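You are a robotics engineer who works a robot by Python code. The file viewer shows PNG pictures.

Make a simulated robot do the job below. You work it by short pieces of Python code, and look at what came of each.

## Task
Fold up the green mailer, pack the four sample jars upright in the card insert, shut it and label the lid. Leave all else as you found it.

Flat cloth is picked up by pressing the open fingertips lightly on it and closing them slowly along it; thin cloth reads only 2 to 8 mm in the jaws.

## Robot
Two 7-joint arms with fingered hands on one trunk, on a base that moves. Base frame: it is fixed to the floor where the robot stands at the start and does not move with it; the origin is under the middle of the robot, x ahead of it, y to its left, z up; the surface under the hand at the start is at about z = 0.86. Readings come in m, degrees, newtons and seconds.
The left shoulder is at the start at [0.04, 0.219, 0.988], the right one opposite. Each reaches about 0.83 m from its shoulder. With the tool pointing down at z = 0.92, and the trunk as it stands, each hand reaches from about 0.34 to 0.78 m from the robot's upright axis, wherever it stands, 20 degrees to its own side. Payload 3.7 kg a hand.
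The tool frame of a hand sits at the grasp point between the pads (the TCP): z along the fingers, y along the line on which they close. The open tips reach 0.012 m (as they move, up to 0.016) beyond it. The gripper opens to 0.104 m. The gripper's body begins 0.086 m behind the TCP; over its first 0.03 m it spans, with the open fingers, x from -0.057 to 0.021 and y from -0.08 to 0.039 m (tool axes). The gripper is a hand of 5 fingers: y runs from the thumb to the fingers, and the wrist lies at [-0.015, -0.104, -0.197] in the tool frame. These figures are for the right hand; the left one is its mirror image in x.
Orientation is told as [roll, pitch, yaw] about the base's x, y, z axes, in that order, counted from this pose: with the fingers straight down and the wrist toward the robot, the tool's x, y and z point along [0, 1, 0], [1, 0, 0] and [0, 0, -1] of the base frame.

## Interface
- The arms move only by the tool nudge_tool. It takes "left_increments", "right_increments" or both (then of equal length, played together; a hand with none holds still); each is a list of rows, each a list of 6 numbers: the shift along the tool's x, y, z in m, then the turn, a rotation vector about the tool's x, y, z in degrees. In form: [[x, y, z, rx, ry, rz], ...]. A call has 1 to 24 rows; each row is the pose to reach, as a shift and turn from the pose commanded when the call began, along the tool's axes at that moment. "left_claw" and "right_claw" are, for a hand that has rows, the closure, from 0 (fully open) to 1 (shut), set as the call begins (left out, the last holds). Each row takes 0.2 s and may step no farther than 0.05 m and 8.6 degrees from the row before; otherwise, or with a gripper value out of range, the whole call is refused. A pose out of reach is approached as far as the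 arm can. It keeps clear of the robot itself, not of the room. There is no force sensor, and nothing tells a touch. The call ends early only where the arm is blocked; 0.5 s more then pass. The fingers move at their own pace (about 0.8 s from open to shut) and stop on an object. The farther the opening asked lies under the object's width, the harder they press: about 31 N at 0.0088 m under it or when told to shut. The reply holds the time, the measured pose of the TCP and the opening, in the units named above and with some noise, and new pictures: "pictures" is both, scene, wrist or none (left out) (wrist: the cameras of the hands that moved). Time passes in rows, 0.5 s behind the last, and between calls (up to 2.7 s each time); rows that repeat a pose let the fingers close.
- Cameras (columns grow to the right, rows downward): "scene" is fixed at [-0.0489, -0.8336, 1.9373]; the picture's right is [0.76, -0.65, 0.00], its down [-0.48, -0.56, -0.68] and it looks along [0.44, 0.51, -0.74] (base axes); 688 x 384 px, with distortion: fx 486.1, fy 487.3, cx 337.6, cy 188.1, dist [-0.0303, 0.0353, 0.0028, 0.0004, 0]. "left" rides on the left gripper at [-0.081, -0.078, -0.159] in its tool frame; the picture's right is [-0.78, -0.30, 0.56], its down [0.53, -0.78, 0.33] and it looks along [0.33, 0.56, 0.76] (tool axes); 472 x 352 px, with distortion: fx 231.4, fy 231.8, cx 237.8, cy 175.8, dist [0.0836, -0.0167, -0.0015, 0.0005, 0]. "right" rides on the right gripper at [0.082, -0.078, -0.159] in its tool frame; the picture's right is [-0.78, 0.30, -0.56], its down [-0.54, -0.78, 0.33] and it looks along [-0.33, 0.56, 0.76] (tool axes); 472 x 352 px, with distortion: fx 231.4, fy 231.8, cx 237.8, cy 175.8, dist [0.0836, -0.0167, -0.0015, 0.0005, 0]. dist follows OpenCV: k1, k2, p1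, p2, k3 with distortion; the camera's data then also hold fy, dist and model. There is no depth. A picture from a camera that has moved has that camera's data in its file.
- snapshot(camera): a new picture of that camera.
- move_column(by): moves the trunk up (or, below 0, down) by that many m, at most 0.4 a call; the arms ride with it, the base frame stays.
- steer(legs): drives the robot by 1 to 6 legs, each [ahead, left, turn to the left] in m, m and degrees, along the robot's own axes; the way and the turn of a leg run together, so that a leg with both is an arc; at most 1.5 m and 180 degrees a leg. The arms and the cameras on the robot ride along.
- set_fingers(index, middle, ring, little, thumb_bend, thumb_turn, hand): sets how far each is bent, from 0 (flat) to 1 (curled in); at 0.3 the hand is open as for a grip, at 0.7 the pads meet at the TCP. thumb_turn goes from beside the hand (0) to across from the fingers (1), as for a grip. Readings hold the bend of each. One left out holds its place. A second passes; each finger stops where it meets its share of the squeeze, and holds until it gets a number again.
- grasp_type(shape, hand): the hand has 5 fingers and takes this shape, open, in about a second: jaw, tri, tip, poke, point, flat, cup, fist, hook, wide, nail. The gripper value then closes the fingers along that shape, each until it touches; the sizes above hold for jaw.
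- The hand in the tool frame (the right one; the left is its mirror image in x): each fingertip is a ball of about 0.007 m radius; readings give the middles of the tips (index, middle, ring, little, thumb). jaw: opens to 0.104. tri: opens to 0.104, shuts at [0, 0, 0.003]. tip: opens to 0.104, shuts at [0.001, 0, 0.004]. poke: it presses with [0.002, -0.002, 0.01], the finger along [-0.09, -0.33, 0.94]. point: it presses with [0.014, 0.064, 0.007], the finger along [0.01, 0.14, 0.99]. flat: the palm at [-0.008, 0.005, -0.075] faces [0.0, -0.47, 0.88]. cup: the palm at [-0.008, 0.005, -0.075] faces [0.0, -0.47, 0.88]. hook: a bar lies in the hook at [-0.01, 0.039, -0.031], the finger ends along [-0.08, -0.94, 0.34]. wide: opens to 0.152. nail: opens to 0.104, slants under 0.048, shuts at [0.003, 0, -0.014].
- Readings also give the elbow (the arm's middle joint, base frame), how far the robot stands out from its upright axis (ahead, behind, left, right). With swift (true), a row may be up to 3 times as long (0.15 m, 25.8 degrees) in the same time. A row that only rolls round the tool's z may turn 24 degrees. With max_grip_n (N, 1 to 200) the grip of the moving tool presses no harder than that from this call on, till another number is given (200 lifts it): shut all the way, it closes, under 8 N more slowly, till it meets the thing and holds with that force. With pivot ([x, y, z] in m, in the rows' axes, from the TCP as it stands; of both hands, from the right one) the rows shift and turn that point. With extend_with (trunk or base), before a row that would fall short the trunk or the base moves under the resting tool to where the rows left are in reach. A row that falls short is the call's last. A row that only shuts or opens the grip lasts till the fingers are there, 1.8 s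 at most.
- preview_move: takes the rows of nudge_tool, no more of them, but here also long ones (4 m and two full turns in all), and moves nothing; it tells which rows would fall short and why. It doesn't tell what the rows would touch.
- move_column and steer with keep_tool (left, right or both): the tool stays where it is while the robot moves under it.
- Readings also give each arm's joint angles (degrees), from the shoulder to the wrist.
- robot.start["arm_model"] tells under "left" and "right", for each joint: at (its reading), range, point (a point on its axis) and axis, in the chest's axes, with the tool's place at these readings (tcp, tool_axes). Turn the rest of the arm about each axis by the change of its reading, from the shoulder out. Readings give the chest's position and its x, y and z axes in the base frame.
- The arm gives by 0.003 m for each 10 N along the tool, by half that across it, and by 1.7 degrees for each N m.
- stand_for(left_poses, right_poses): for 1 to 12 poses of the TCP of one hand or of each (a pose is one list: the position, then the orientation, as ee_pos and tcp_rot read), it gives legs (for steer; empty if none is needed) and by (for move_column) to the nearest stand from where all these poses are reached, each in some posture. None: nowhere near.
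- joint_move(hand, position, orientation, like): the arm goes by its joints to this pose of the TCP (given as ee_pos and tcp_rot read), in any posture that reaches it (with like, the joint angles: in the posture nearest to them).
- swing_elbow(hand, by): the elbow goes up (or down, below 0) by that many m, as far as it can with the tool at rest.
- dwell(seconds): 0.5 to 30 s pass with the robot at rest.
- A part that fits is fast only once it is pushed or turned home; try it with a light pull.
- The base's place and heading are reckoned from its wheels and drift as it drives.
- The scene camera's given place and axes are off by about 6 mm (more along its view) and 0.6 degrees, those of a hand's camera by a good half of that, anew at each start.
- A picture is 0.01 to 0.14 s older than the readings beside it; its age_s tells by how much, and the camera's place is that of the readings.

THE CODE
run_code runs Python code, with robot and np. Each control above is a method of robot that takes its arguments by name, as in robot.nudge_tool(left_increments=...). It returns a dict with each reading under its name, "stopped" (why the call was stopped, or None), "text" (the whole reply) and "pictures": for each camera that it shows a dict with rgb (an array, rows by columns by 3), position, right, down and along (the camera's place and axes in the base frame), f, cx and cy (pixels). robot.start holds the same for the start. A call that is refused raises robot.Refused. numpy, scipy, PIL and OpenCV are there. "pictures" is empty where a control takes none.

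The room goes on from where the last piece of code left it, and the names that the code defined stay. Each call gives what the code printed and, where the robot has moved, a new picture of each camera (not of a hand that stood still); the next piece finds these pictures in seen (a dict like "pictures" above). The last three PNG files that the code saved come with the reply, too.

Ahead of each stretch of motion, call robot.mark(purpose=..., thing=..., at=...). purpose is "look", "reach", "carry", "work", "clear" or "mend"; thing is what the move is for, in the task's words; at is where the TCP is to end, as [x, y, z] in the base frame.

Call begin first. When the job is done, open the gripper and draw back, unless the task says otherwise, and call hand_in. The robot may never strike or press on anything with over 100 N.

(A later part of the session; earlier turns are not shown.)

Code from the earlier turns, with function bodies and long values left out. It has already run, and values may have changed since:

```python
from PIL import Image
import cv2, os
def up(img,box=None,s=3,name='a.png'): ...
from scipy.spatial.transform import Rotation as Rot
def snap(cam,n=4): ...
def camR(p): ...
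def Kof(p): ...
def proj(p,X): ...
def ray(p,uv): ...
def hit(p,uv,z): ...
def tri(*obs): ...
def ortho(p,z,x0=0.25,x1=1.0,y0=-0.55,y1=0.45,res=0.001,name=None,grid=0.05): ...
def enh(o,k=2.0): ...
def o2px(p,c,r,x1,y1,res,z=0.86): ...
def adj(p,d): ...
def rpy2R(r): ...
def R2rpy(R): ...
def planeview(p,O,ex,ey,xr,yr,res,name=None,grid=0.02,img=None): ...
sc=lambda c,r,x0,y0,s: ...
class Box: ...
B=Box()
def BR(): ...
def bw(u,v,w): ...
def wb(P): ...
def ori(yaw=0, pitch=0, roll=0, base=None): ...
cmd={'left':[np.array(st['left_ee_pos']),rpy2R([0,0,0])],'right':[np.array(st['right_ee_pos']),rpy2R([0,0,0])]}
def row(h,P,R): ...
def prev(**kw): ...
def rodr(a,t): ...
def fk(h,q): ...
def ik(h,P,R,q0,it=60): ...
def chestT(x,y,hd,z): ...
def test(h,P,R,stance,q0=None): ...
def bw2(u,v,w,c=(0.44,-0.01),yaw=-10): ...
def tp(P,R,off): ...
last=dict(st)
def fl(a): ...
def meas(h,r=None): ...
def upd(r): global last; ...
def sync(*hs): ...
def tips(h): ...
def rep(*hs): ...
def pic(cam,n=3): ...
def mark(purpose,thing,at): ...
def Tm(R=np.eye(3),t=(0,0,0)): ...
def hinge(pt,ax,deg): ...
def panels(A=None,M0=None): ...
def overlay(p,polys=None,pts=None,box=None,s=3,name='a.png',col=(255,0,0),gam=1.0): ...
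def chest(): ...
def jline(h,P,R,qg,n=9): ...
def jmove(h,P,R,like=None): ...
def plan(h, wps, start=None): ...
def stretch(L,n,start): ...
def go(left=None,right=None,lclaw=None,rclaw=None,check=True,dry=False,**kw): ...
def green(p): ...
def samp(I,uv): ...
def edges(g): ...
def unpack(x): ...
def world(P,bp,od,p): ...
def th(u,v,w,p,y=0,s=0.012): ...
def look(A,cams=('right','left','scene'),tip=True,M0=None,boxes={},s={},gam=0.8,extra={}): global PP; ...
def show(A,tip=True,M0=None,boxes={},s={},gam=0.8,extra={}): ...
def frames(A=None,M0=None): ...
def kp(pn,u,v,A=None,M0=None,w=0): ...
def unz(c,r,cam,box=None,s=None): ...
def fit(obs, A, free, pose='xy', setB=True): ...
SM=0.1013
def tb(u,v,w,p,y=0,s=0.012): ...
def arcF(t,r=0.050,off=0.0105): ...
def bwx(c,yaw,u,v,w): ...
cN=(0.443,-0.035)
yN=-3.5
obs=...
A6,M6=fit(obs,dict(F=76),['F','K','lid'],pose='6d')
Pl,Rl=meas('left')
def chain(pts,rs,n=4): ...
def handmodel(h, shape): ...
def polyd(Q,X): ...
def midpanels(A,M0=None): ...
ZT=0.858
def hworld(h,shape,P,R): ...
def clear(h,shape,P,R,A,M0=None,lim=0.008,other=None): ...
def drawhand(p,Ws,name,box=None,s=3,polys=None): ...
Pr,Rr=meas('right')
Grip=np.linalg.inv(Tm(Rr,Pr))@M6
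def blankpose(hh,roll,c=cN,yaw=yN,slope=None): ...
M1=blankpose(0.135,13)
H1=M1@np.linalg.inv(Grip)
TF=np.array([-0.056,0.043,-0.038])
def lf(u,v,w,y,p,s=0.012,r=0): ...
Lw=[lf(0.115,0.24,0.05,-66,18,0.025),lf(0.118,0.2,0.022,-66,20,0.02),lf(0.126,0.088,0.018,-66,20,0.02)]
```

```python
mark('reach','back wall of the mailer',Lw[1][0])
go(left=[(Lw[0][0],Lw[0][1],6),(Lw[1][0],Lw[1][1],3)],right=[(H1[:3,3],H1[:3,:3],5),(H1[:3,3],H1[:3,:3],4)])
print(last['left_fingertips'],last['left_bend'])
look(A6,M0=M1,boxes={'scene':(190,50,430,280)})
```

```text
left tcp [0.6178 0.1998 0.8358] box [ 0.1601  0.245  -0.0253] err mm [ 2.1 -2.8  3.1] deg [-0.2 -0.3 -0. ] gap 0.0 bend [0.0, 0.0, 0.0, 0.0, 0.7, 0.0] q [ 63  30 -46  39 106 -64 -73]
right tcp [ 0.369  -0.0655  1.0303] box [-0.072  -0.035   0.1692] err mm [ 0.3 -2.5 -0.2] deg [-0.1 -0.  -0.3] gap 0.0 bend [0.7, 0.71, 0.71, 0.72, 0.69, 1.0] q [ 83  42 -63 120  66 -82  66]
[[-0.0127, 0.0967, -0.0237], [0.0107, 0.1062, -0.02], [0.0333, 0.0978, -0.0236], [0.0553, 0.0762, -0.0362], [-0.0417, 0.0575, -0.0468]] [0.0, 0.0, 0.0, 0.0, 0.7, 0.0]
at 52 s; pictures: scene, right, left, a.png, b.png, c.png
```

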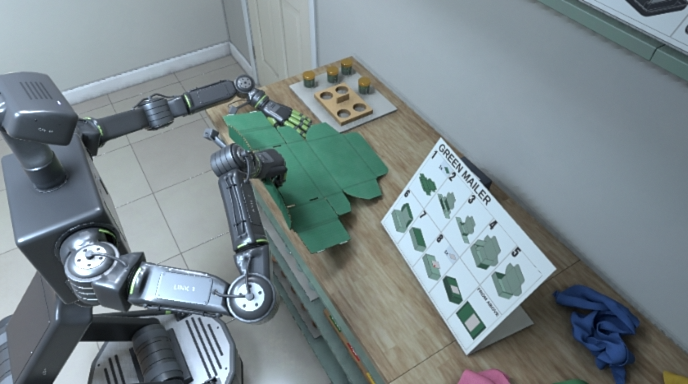

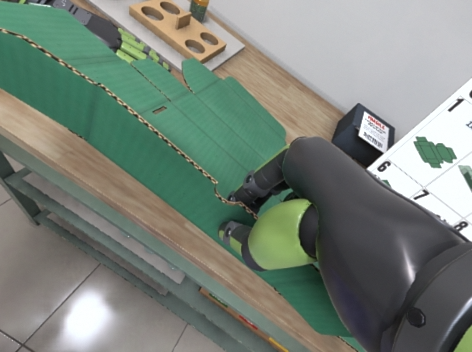

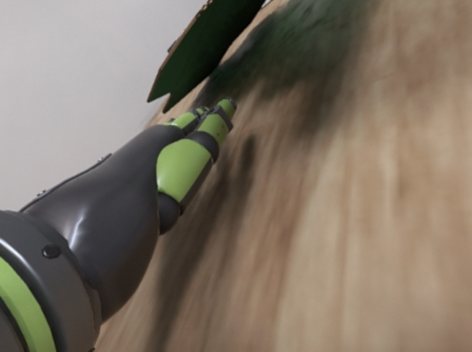

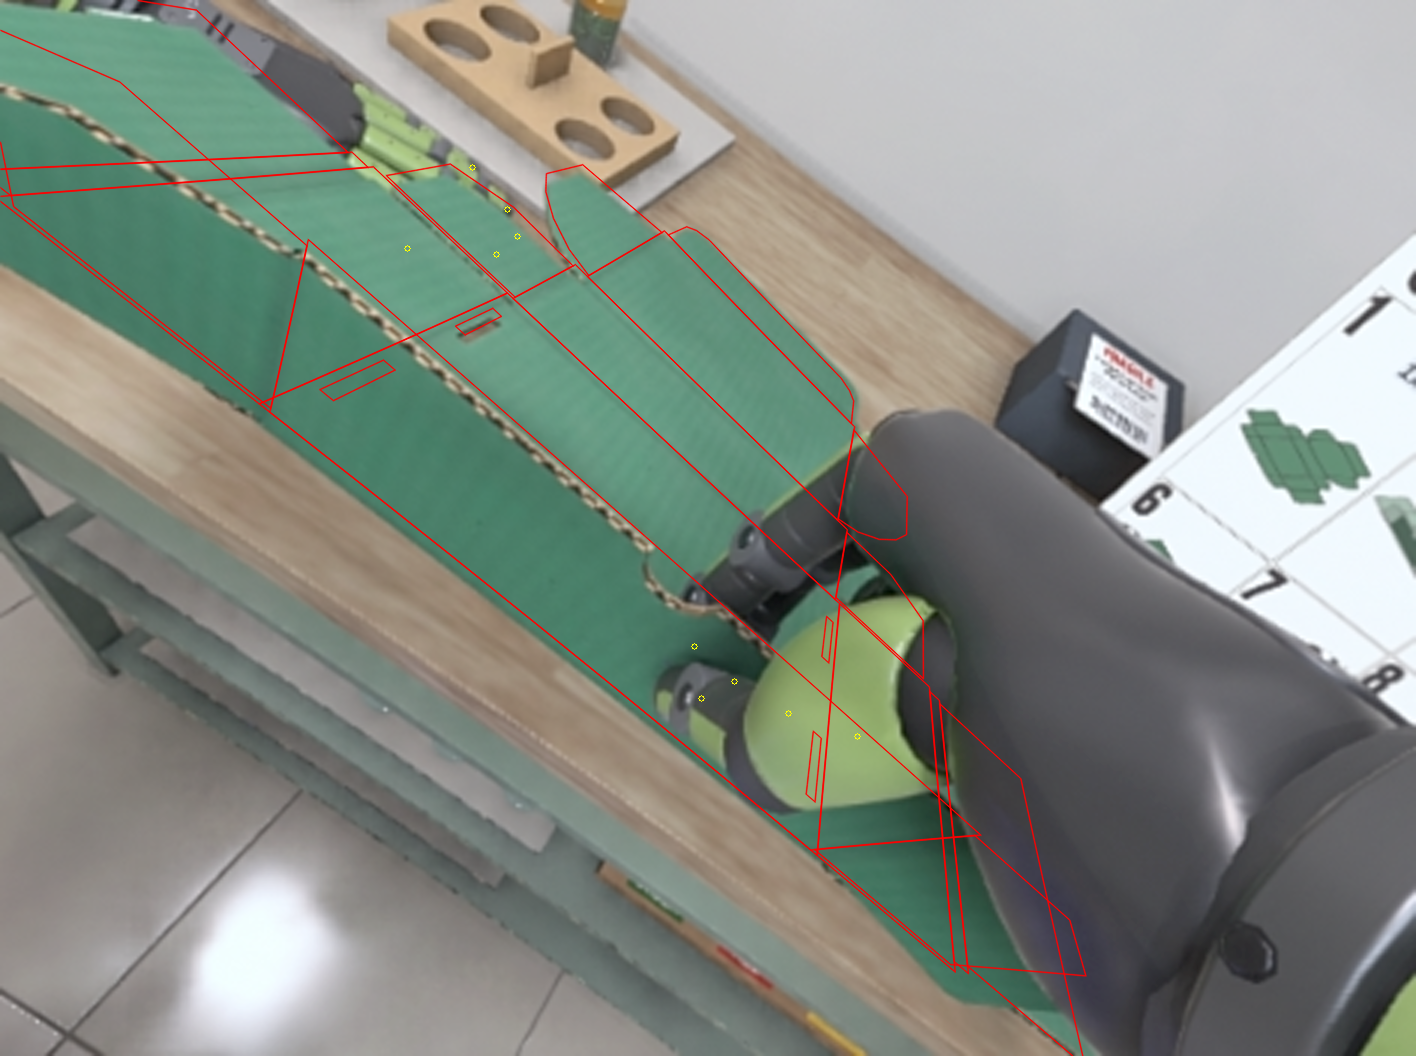

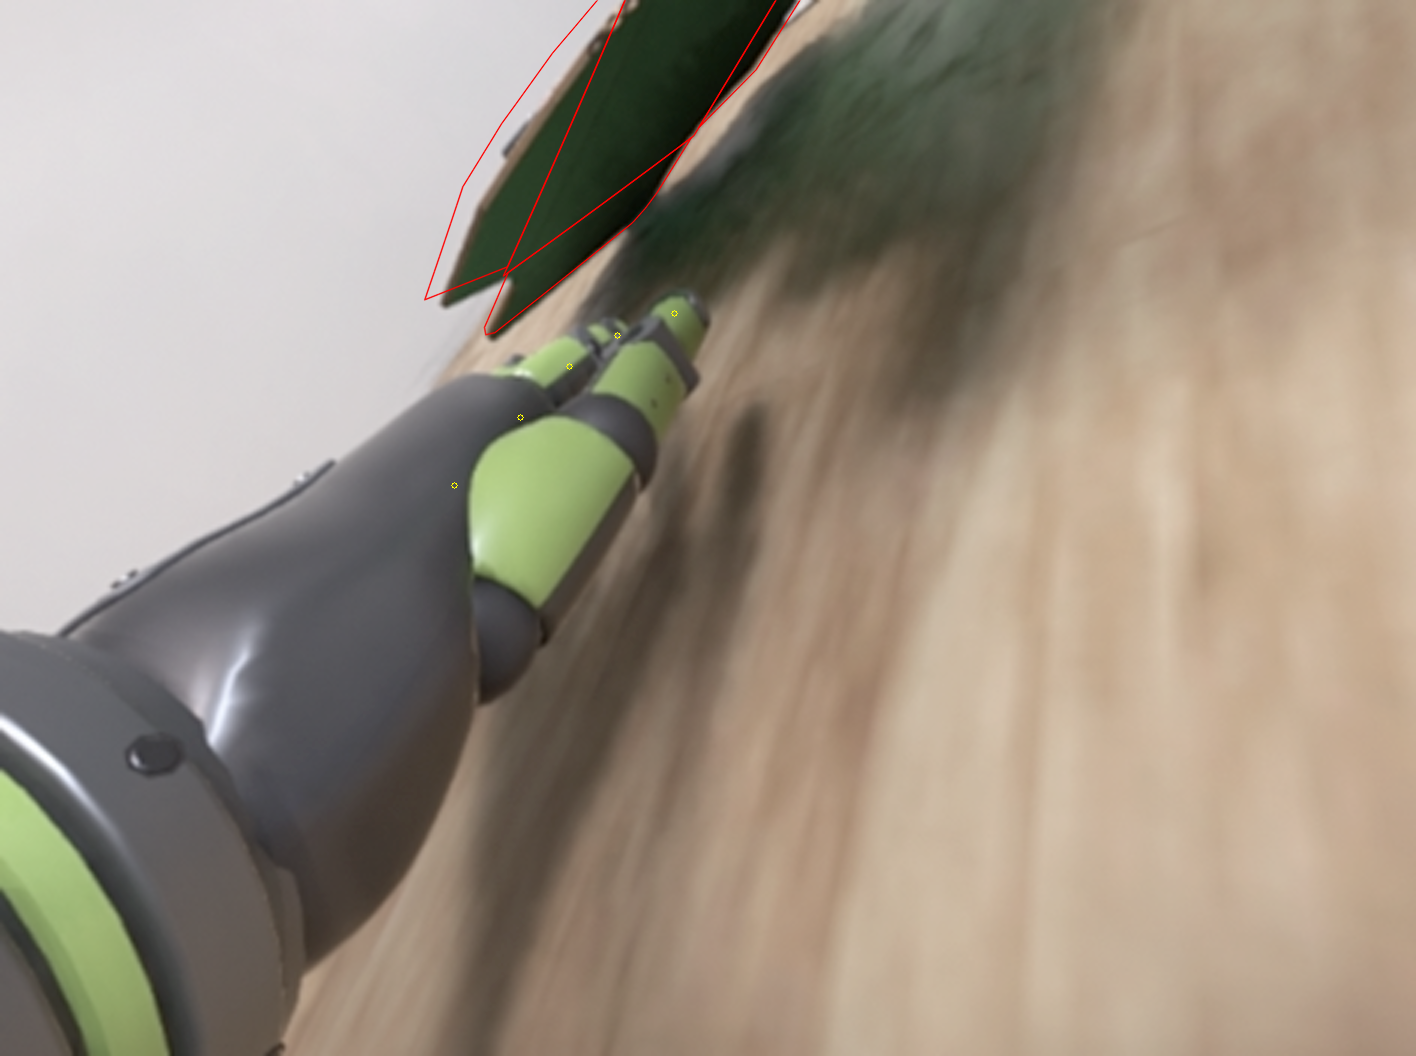

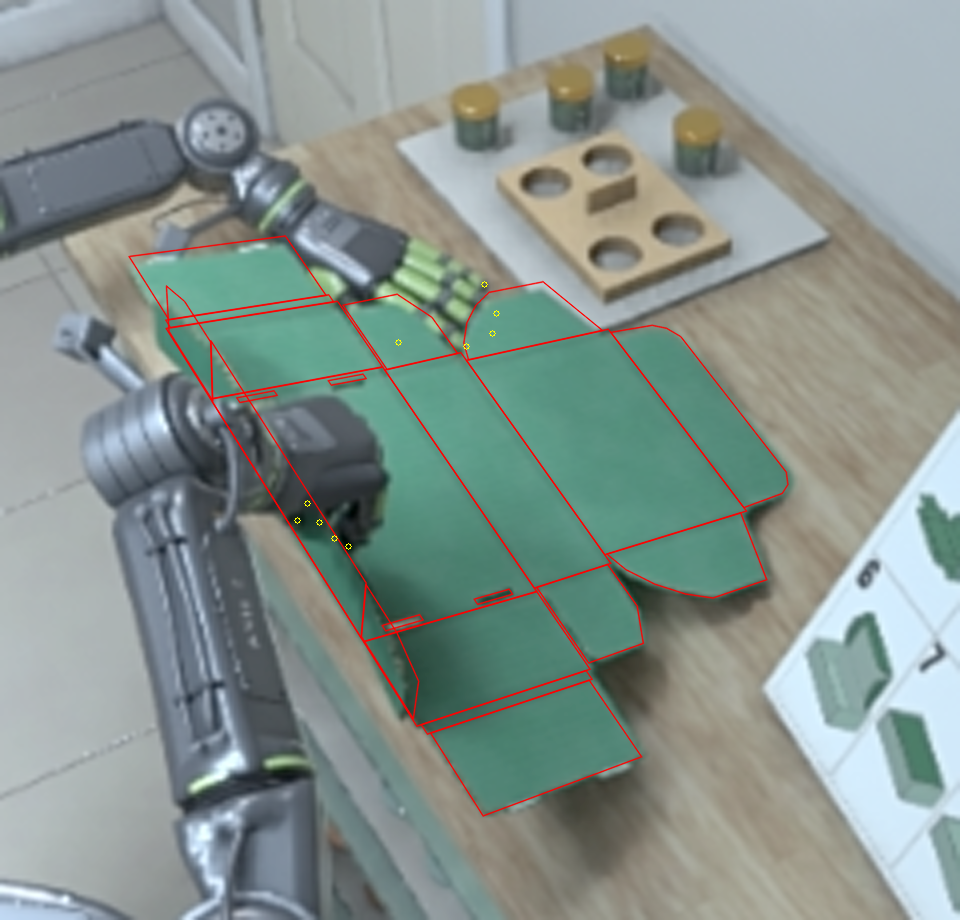

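```python
_hm=handmodel
def handmodel(h,shape):
    S=_hm(h,shape)
    if shape=='flat':
        sg=-1 if h=='left' else 1
        T=np.array(chain([(0.005,-0.025,-0.093),(0.017,-0.013,-0.082),(0.029,0.006,-0.069),(0.039,0.038,-0.056),(0.042,0.061,-0.045)],[0.016,0.017,0.011,0.009,0.0075]));T[:,0]*=sg;S['thumb']=T
        for n,m,t in zip(('index','middle','ring','little'),[(0.007,0.033,-0.068),(-0.011,0.034,-0.071),(-0.029,0.033,-0.073),(-0.046,0.03,-0.078)],[(0.0127,0.099,-0.022),(-0.0107,0.1085,-0.018),(-0.0333,0.1,-0.022),(-0.0553,0.078,-0.035)]):
            T=np.array(chain([m,(np.array(m)+t)/2+[0,0.002,-0.002],t],[0.0105,0.009,0.0072]));T[:,0]*=sg;S[n]=T
    return S
TF=np.array([-0.042,0.061,-0.045])
Lin=lf(0.124,0.086,0.017,-70,22,0.022)
for P,R in plan('left',[Lin]): print(clear('left','flat',P,R,A6,M1,0.012))
for sl in np.arange(-25,0,1.0):
    c=clear('left','flat',Lin[0],Lin[1],A6,blankpose(0,0,slope=sl),0.002)
    if c: print(sl,c);break
M2=blankpose(0.0,0,slope=sl);H2=M2@np.linalg.inv(Grip);print(np.round(H2[:3,3],3),np.round(R2rpy(H2[:3,:3])))
Mm=blankpose(0.06,3,slope=0);Hm=Mm@np.linalg.inv(Grip);print(clear('left','flat',Lin[0],Lin[1],A6,Mm,0.01))
print(prev(left=[Lin[:2]],right=[(Hm[:3,3],Hm[:3,:3]),(H2[:3,3],H2[:3,:3])]) if 0 else prev(right=[(Hm[:3,3],Hm[:3,:3]),(H2[:3,3],H2[:3,:3])]))
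mark('reach','back wall of the mailer',Lin[0])
go(left=[Lin])
print(np.round([wb(t) for t in tips('left')],4))
```

```text
[]
[]
[]
[(11, 'index7', 'table'), (11, 'middle7', 'table'), (12, 'ring7', 'table')]
[(8, 'middle7', 'table'), (9, 'index7', 'table'), (9, 'ring7', 'table')]
[(6, 'index7', 'table'), (6, 'middle7', 'table'), (6, 'ring7', 'table'), (10, 'little7', 'table'), (10, 'thumb4', 'table')]
-15.0 [(1, 'palm2', 'eKL')]
[ 0.349 -0.054  0.896] [ -6. -35.   9.]
[(-18, 'cam0', 'iL'), (6, 'index7', 'table'), (6, 'middle7', 'table'), (6, 'ring7', 'table'), (10, 'little7', 'table'), (10, 'thumb4', 'table')]
every row is in reach
right fingertips at the last pose, as now bent (base frame): [[0.355, -0.047, 0.895], [0.355, -0.062, 0.895], [0.353, -0.08, 0.898], [0.346, -0.095, 0.91], [0.344, -0.055, 0.89]]
left tcp [0.6018 0.0913 0.8155] box [ 0.1508  0.1358 -0.0456] err mm [ 0.9 -1.9  2. ] deg [ 0.1 -0.1  0. ] gap 0.0 bend [0.0, 0.0, 0.0, 0.0, 0.7, 0.0] q [ 62  21 -49  40 106 -57 -72]
[[0.1665 0.0554 0.0124]
 [0.192  0.0538 0.0126]
 [0.2101 0.0702 0.0128]
 [0.2222 0.1009 0.0165]
 [0.1238 0.0877 0.0192]]
at 53 s; pictures: scene, left
```

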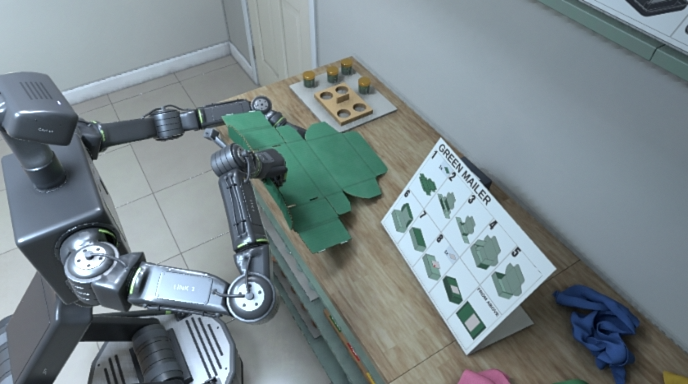

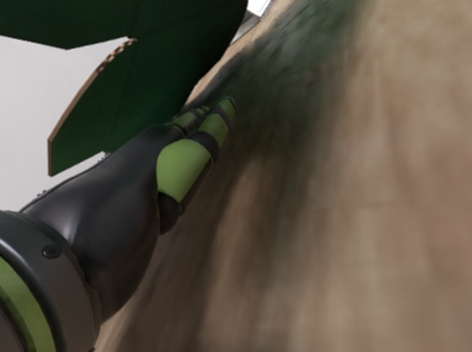

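```python
print(np.round(wb(hworld('left','flat',*cmd['left'])['cam'][0,:3]),3))
Lout=lf(0.118,0.128,0.017,-72,22,0.022)
Ms=[blankpose(0.11,9,slope=12),blankpose(0.08,5,slope=4),blankpose(0.05,2,slope=-4),blankpose(0.02,0,slope=-11),blankpose(0.0,0,slope=-15)]
for M in Ms: print(clear('left','flat',Lout[0],Lout[1],A6,M,0.005),'|',clear('left','flat',Lin[0],Lin[1],A6,M,0.005), round(min(Q[:,2].min() for Q in panels(A6,M).values()),3))
Hs=[M@np.linalg.inv(Grip) for M in Ms]
for H in Hs: print(np.round(H[:3,3],3),np.round(R2rpy(H[:3,:3])))
```

```text
[0.021 0.241 0.076]
[] | [] 0.885
[] | [(-7, 'cam0', 'iL')] 0.91
[] | [(-11, 'cam0', 'iL')] 0.903
[] | [(4, 'palm2', 'eKL')] 0.881
[] | [(1, 'palm2', 'eKL')] 0.861
[ 0.366 -0.06   1.007] [  9. -10.   4.]
[ 0.361 -0.058  0.978] [  4. -17.   6.]
[ 0.356 -0.055  0.948] [ -1. -25.   7.]
[ 0.351 -0.054  0.917] [ -5. -31.   9.]
[ 0.349 -0.054  0.896] [ -6. -35.   9.]
at 53 s; pictures: none, as the robot has not moved
```

```python
Rw=[(H[:3,3],H[:3,:3],2) for H in Hs]+[(Hs[-1][:3,3],Hs[-1][:3,:3],2)]
mark('carry','green mailer',Hs[-1][:3,3])
go(left=[(Lout[0],Lout[1],2),(Lout[0],Lout[1],7),(Lin[0],Lin[1],3)],right=Rw)
look(A6,M0=Ms[-1],boxes={'scene':(190,50,430,280)})
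```

```text
left tcp [0.6029 0.0915 0.8156] box [ 0.1519  0.136  -0.0455] err mm [ 2.  -1.6  2.1] deg [-0.2  0.2 -0.1] gap 0.0961 bend [0.01, 0.0, 0.0, 0.0, 0.32, 0.01] q [ 62  20 -48  38 104 -58 -72]
right tcp [ 0.3466 -0.0551  0.8952] box [-0.095  -0.0259  0.0341] err mm [-2.1 -1.6 -0.4] deg [-0.2  0.5 -0.1] gap 0.0 bend [0.7, 0.71, 0.72, 0.72, 0.69, 1.0] q [ 59  44 -88 138 -11 -80  78]
at 56 s; pictures: scene, right, left, a.png, b.png, c.png
```

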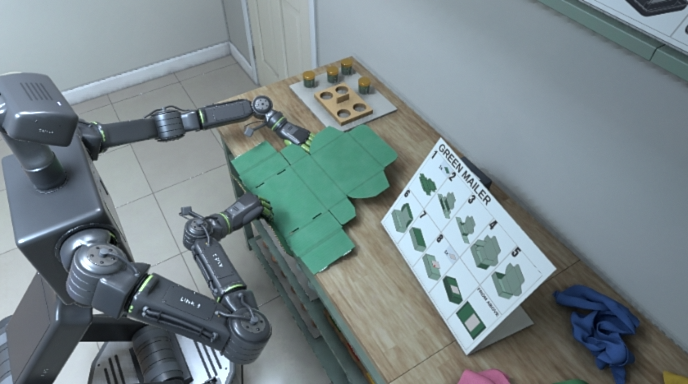

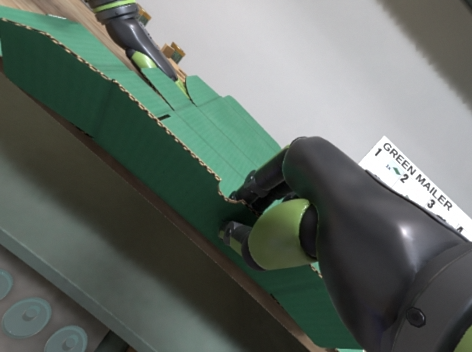

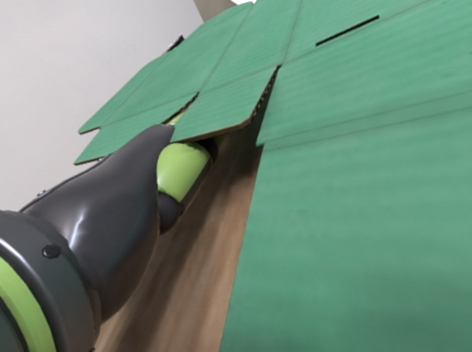

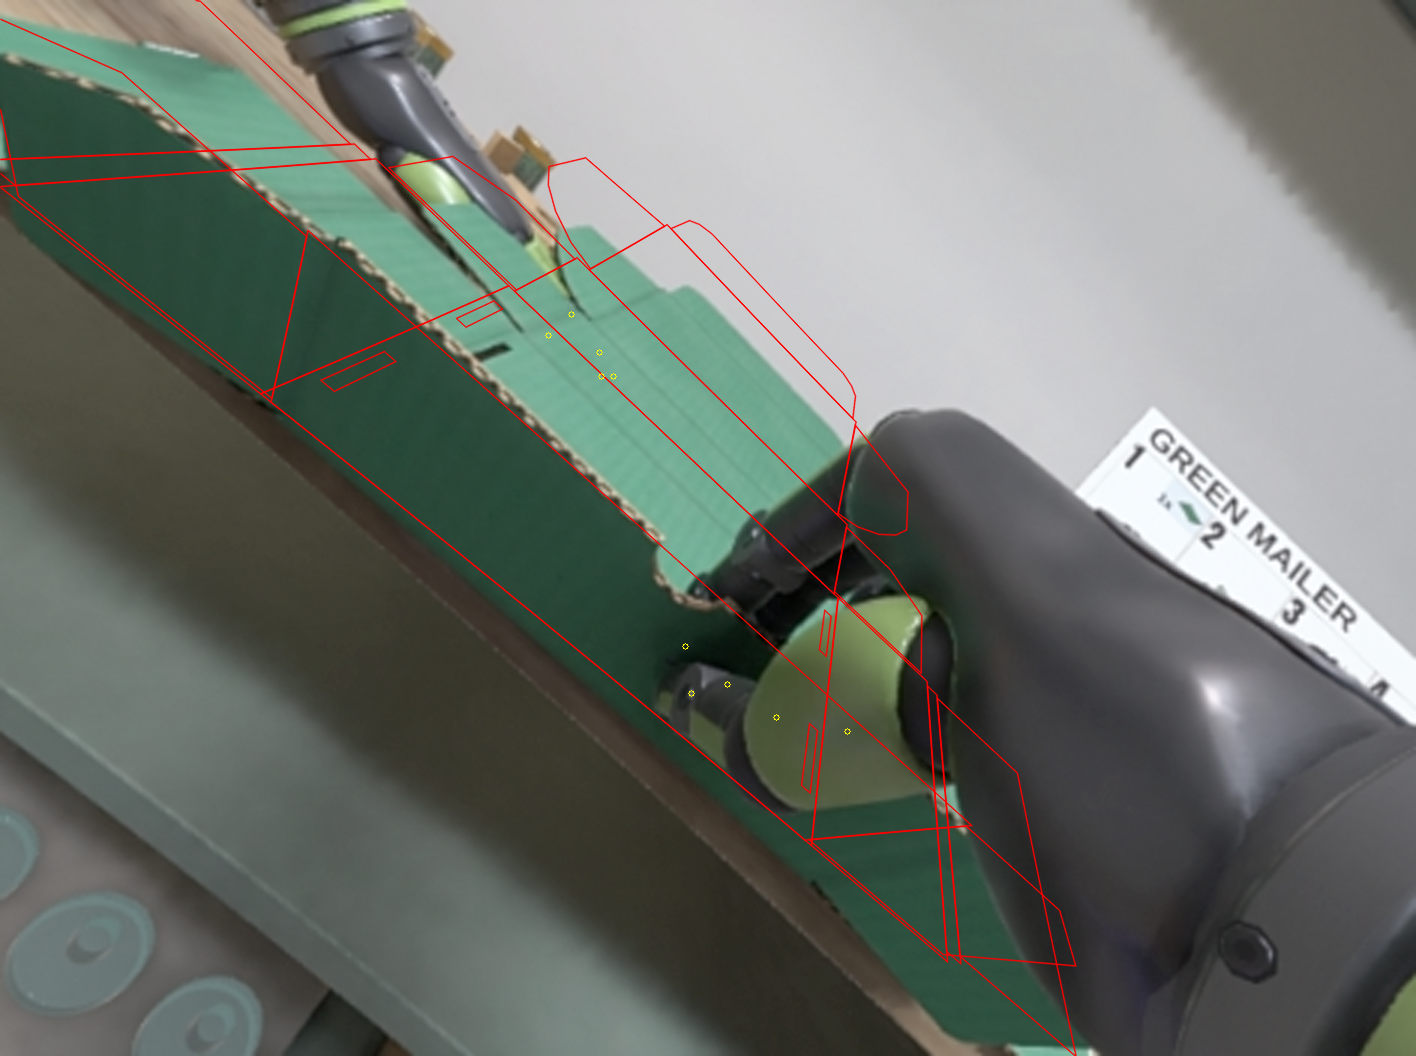

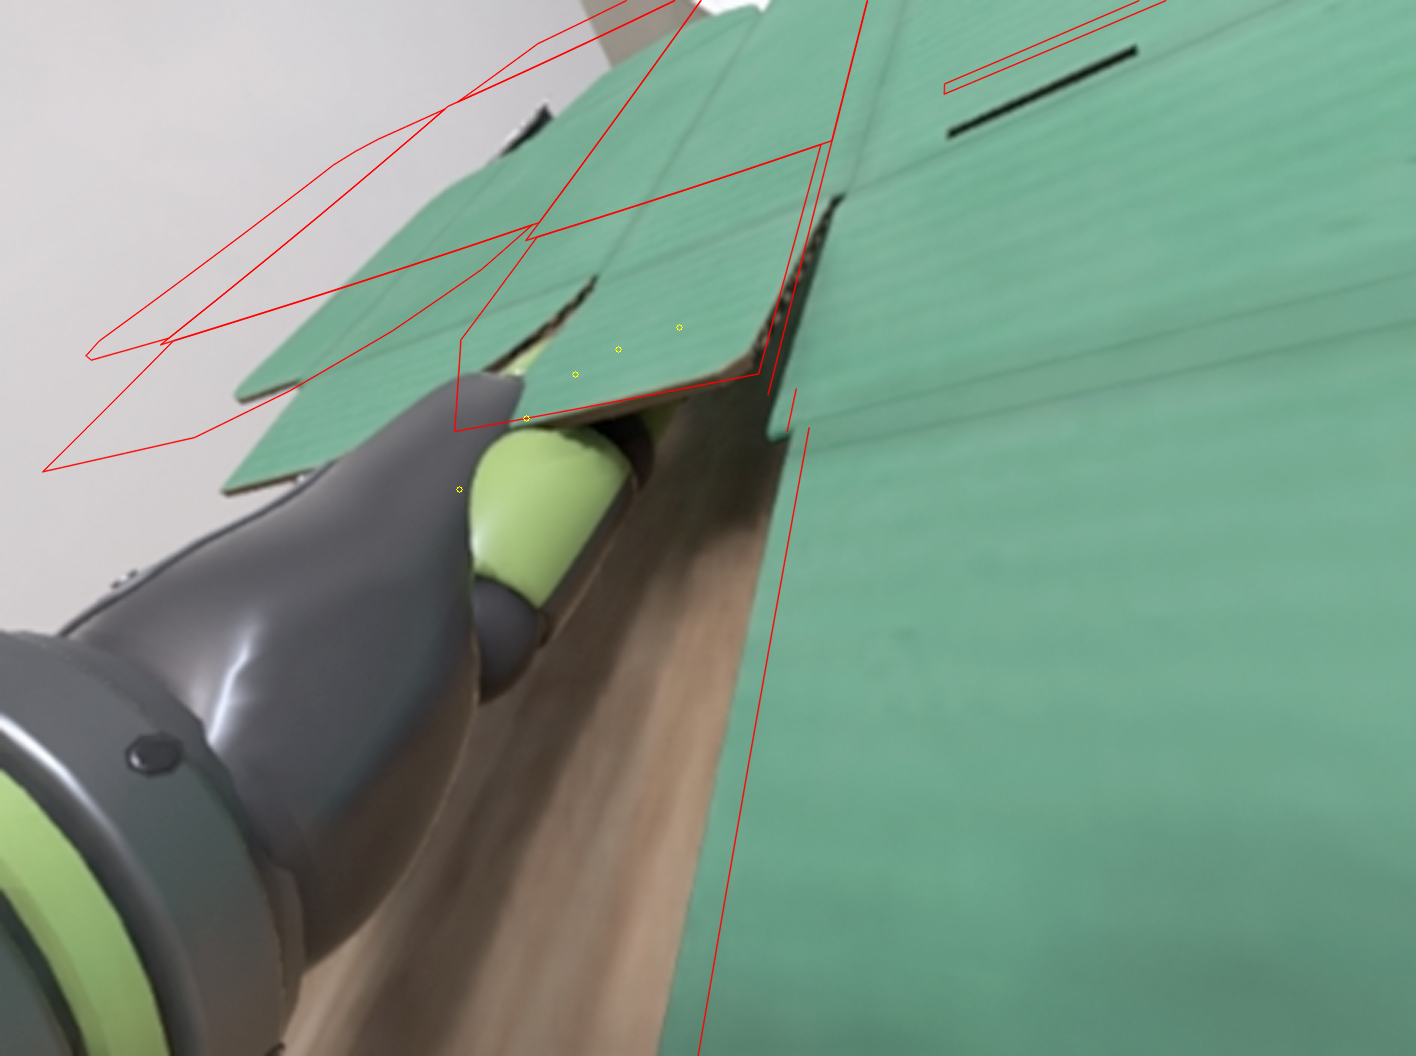

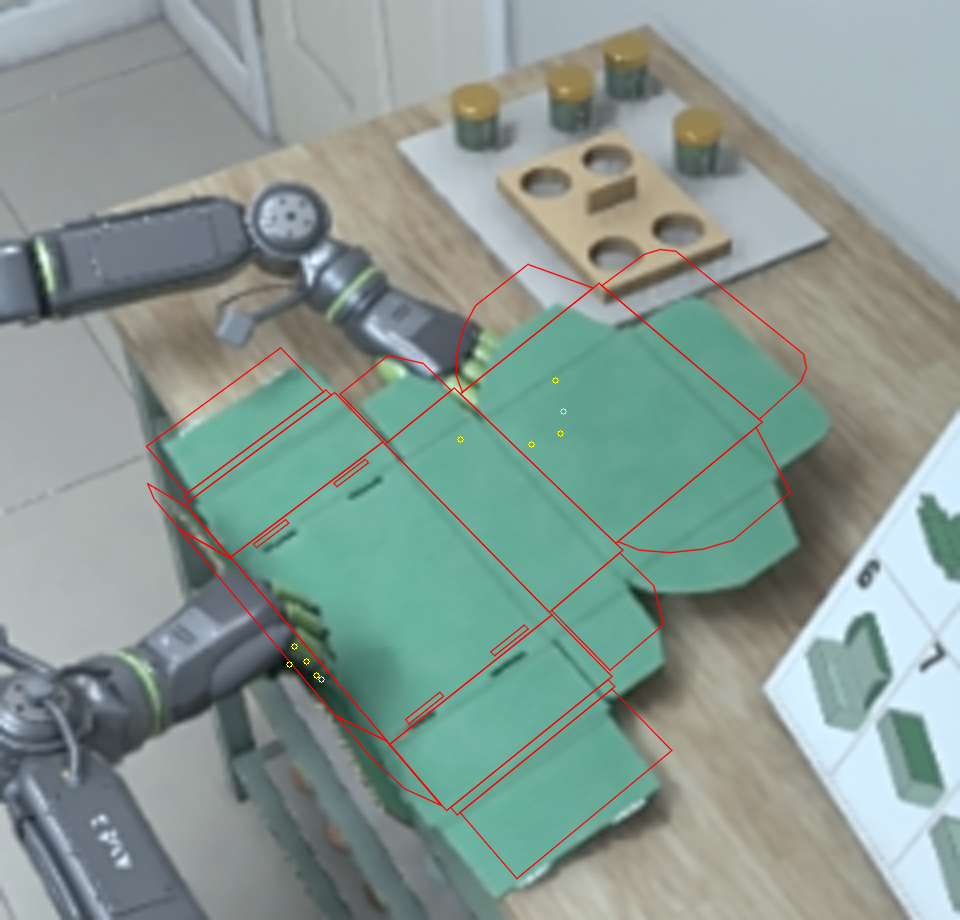

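```python
sb=(190,50)
obs=[('left','base',0.052,SM,(948,135)),('left','base',0.0231,SM,(1137,49)),('left','base',0.0715,0.1046,(843,196)),('left','oL',0.0715,0.176,(770,438)),('left','eKL',0.0735,0.1714,(750,355)),('left','eKL',0.1218,0.1714,(512,427)),('left','lid',0.1395,0.0965,(597,275)),('left','fL',0.252,0.155,(222,490)),
('right','base',0.052,SM,(509,346)),('right','F',-0.1383,0.011,(663,536)),('right','F',-0.1383,0.1046,(345,240)),('right','iL',0.0667,0.2481,(240,70)),
('scene','iR',-0.0667,-0.2481,(499,897),sb),('scene','iR',0.0667,-0.2481,(662,787),sb),('scene','iL',0.0667,0.2481,(300,367),sb),('scene','fR',0.252,-0.155,(798,545),sb),('scene','eKR',0.1218,-0.1714,(664,660),sb),('scene','base',0.052,-SM,(524,652),sb),('scene','base',0.052,SM,(380,480),sb)]
A7,M7=fit(obs,dict(F=60),['F','K','lid','eKL','fL'],pose='6d')
show(A7,M0=M7,boxes={'scene':(190,50,430,280)})
for n,u,v in (('base',-0.0715,0.1),('base',-0.0715,-0.1),('base',0.0715,0.1),('base',0.0715,-0.1)): print(n,u,v,np.round(wb(kp(n,u,v,A7,M7)),3))
print(clear('left','flat',*meas('left'),A7,M7,0.004))
```

```text
d [ -4.8  -8.   -3.3  11.5  -0.2 -10.6] {'F': 73.8, 'K': 0.5, 'lid': -1.5, 'eKL': 8.3, 'fL': 7.3} res [0.6 2.7 3.3 4.9 1.  0.4 2.9 0.5 0.5 0.4 0.7 0.3 0.7 1.5 2.3 0.8 0.3 0.7
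 0.6]
base -0.0715 0.1 [-0.069  0.096 -0.002]
base -0.0715 -0.1 [-0.08  -0.104 -0.001]
base 0.0715 0.1 [0.072 0.087 0.024]
base 0.0715 -0.1 [ 0.06  -0.112  0.025]
[(-5, 'palm0', 'eKL'), (1, 'thumb5', 'eKL'), (3, 'index0', 'eKL')]
at 56 s; pictures: a.png, b.png, c.png
```

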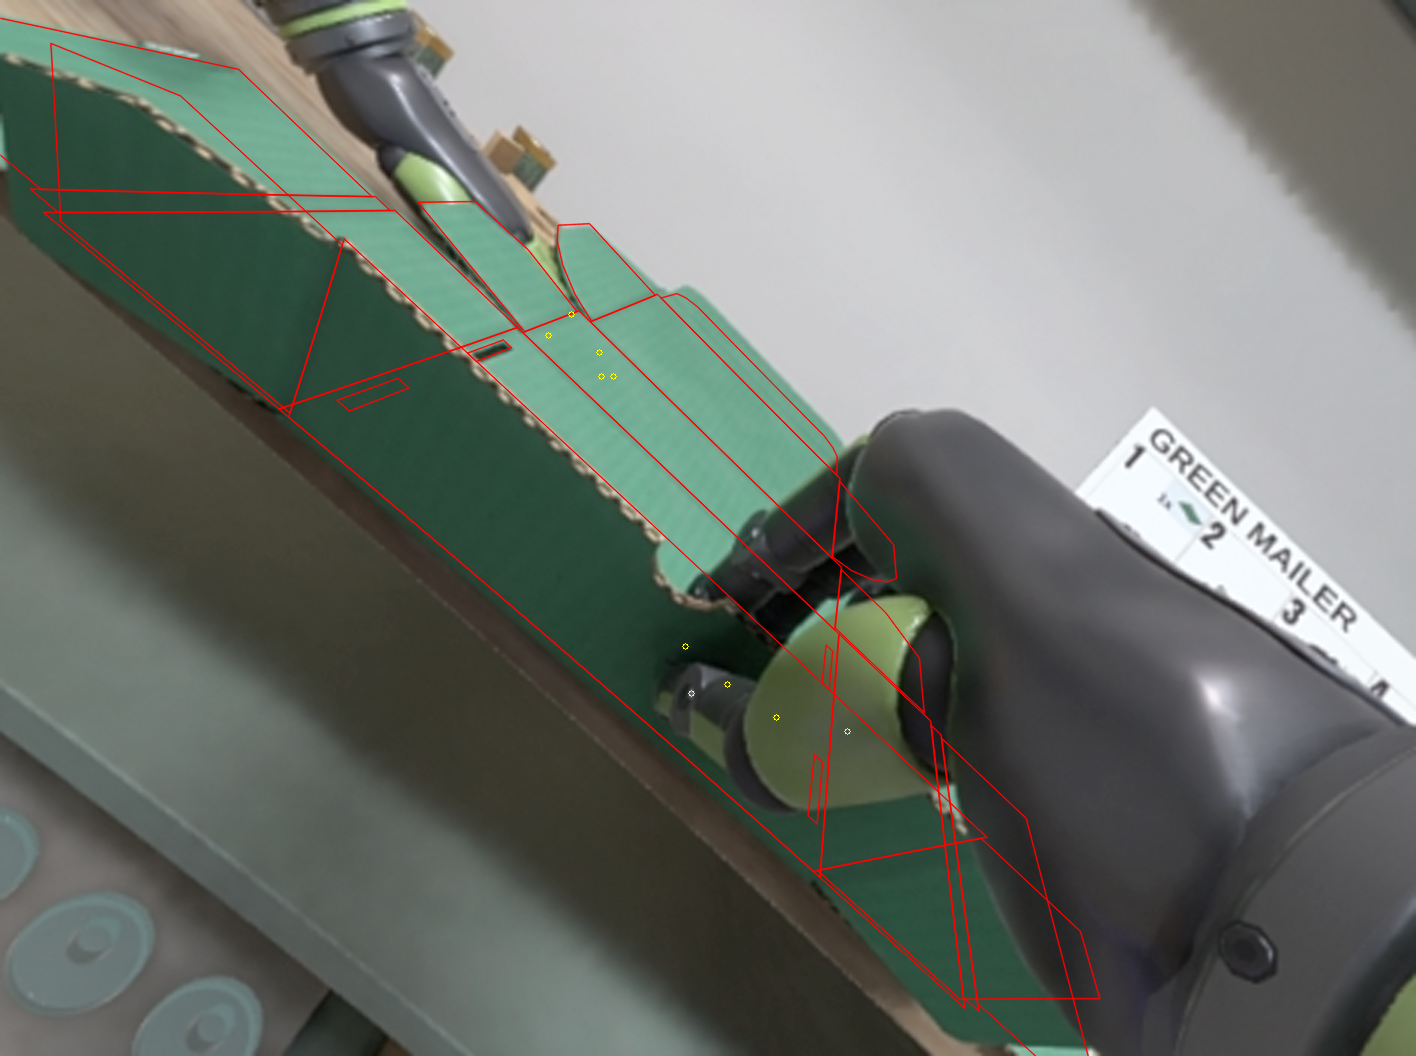

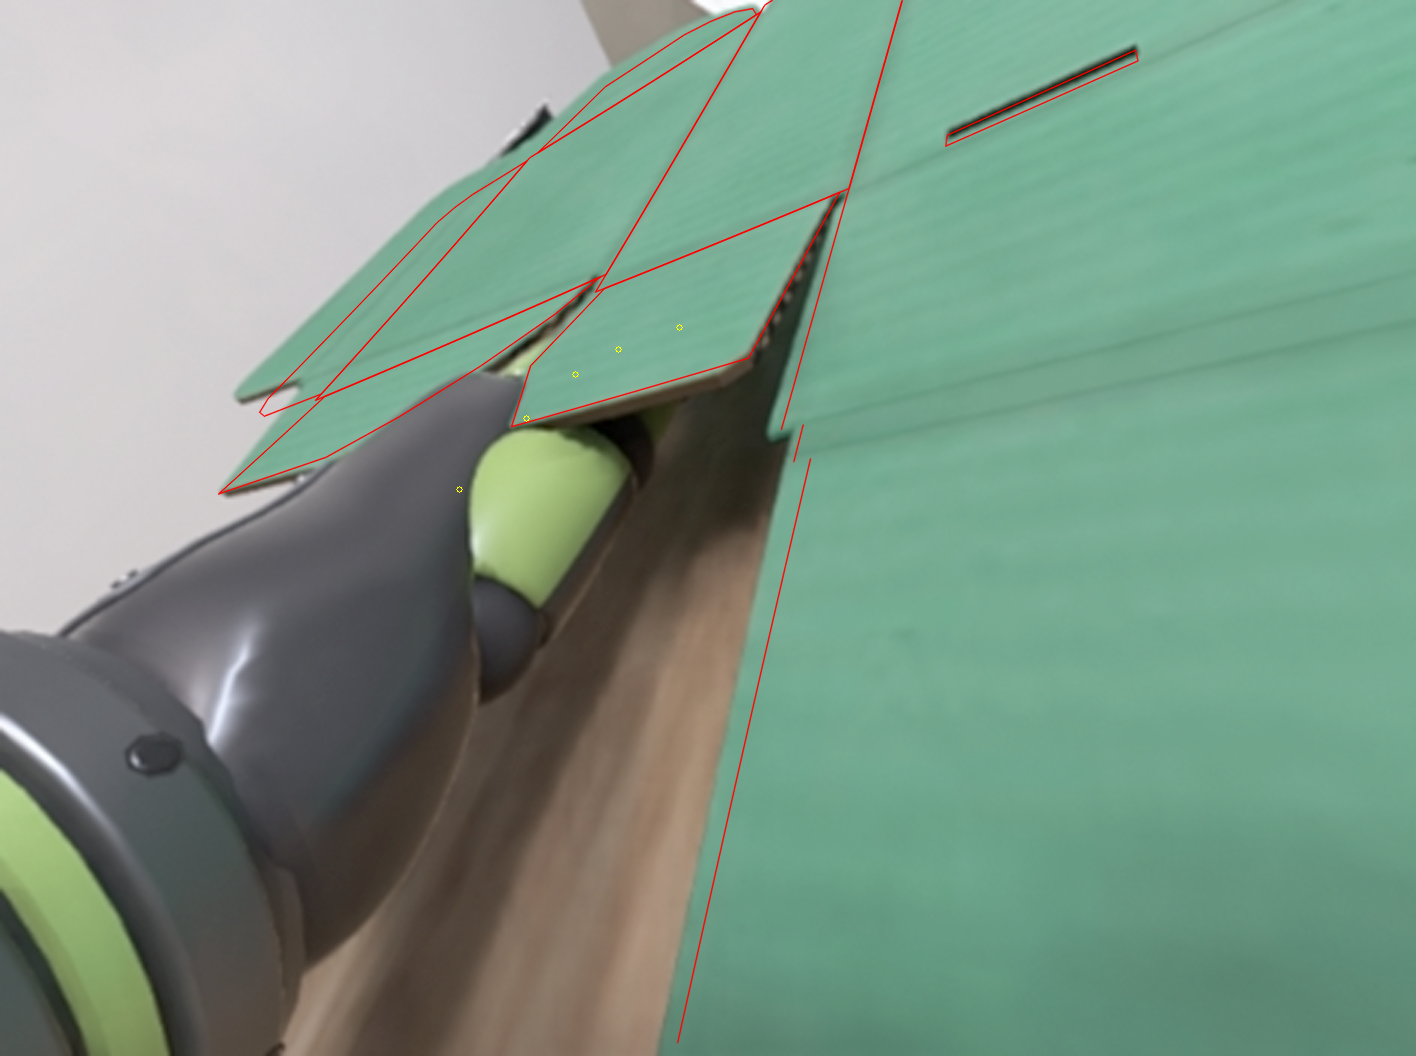

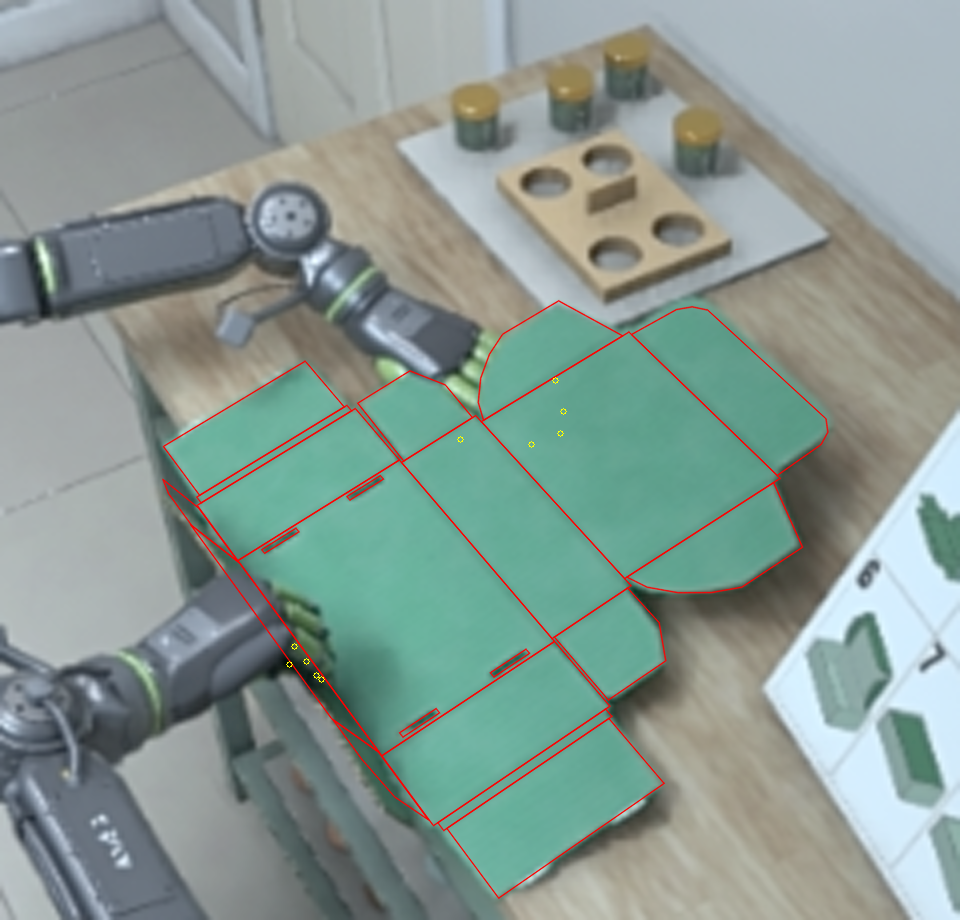

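```python
B.c=np.array([0.4394,-0.0429,0.8611]);B.yaw=-6.8
R10=ori(0,10)
Rw=[(cmd['right'][0]+[0,0,0.002],cmd['right'][1],3),(bw(-0.082,0.015,0.032),ori(6,20),3),(bw(-0.076,0.058,0.026),R10,3),(bw(-0.076,0.058,-0.005),R10,6)]
for P,R in plan('right',Rw)[2:]: print(np.round(wb(P),3),clear('right',0,P,R,A7 if wb(P)[2]>0.02 else dict(F=74),M7 if wb(P)[2]>0.02 else None,0.004))
mark('reach','base of the mailer',Rw[-1][0])
go(right=Rw,rclaw=0);rep('left')
print(np.round([wb(t) for t in tips('right')],4))
look(dict(F=74,K=30),boxes={'scene':(190,50,430,280)})
```

```text
[-0.089 -0.021  0.036] []
[-0.086 -0.009  0.035] []
[-0.084  0.003  0.033] []
[-0.082  0.015  0.032] []
[-0.08   0.029  0.03 ] []
[-0.078  0.044  0.028] []
[-0.076  0.058  0.026] []
[-0.076  0.058  0.021] []
[-0.076  0.058  0.016] []
[-0.076  0.058  0.01 ] []
[-0.076  0.058  0.005] [(3, 'index11', 'base'), (3, 'middle11', 'base')]
[-0.076  0.058  0.   ] [(-2, 'index11', 'base'), (-2, 'middle11', 'base'), (1, 'index11', 'table'), (1, 'middle11', 'table'), (1, 'ring11', 'base')]
[-0.076  0.058 -0.005] [(-7, 'index11', 'base'), (-7, 'middle11', 'base'), (-4, 'index11', 'table'), (-4, 'middle11', 'table'), (-4, 'ring11', 'base'), (-1, 'ring11', 'table')]
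right tcp [0.3708 0.0255 0.8635] box [-0.0762  0.0598  0.0024] err mm [-0.2  1.8  7.4] deg [ 0.1 -2.  -0.1] gap 0.098 bend [0.3, 0.29, 0.3, 0.3, 0.34, 0.97] q [ 64  18 -81 118  18 -99  82]
left tcp [0.6016 0.092  0.8152] box [ 0.1451  0.1532 -0.0459] err mm [ 0.7 -1.2  1.7] deg [ 0.1  0.  -0.2] gap 0.0 bend [0.01, 0.0, 0.0, 0.0, 0.32, 0.0] q [ 62  20 -48  39 104 -58 -72]
[[-0.0189  0.0661  0.0115]
 [-0.016   0.0487  0.012 ]
 [-0.0177  0.0328  0.0156]
 [-0.0238  0.0168  0.0327]
 [-0.1344  0.0593 -0.0111]]
at 65 s; pictures: scene, right, left, a.png, b.png, c.png
```

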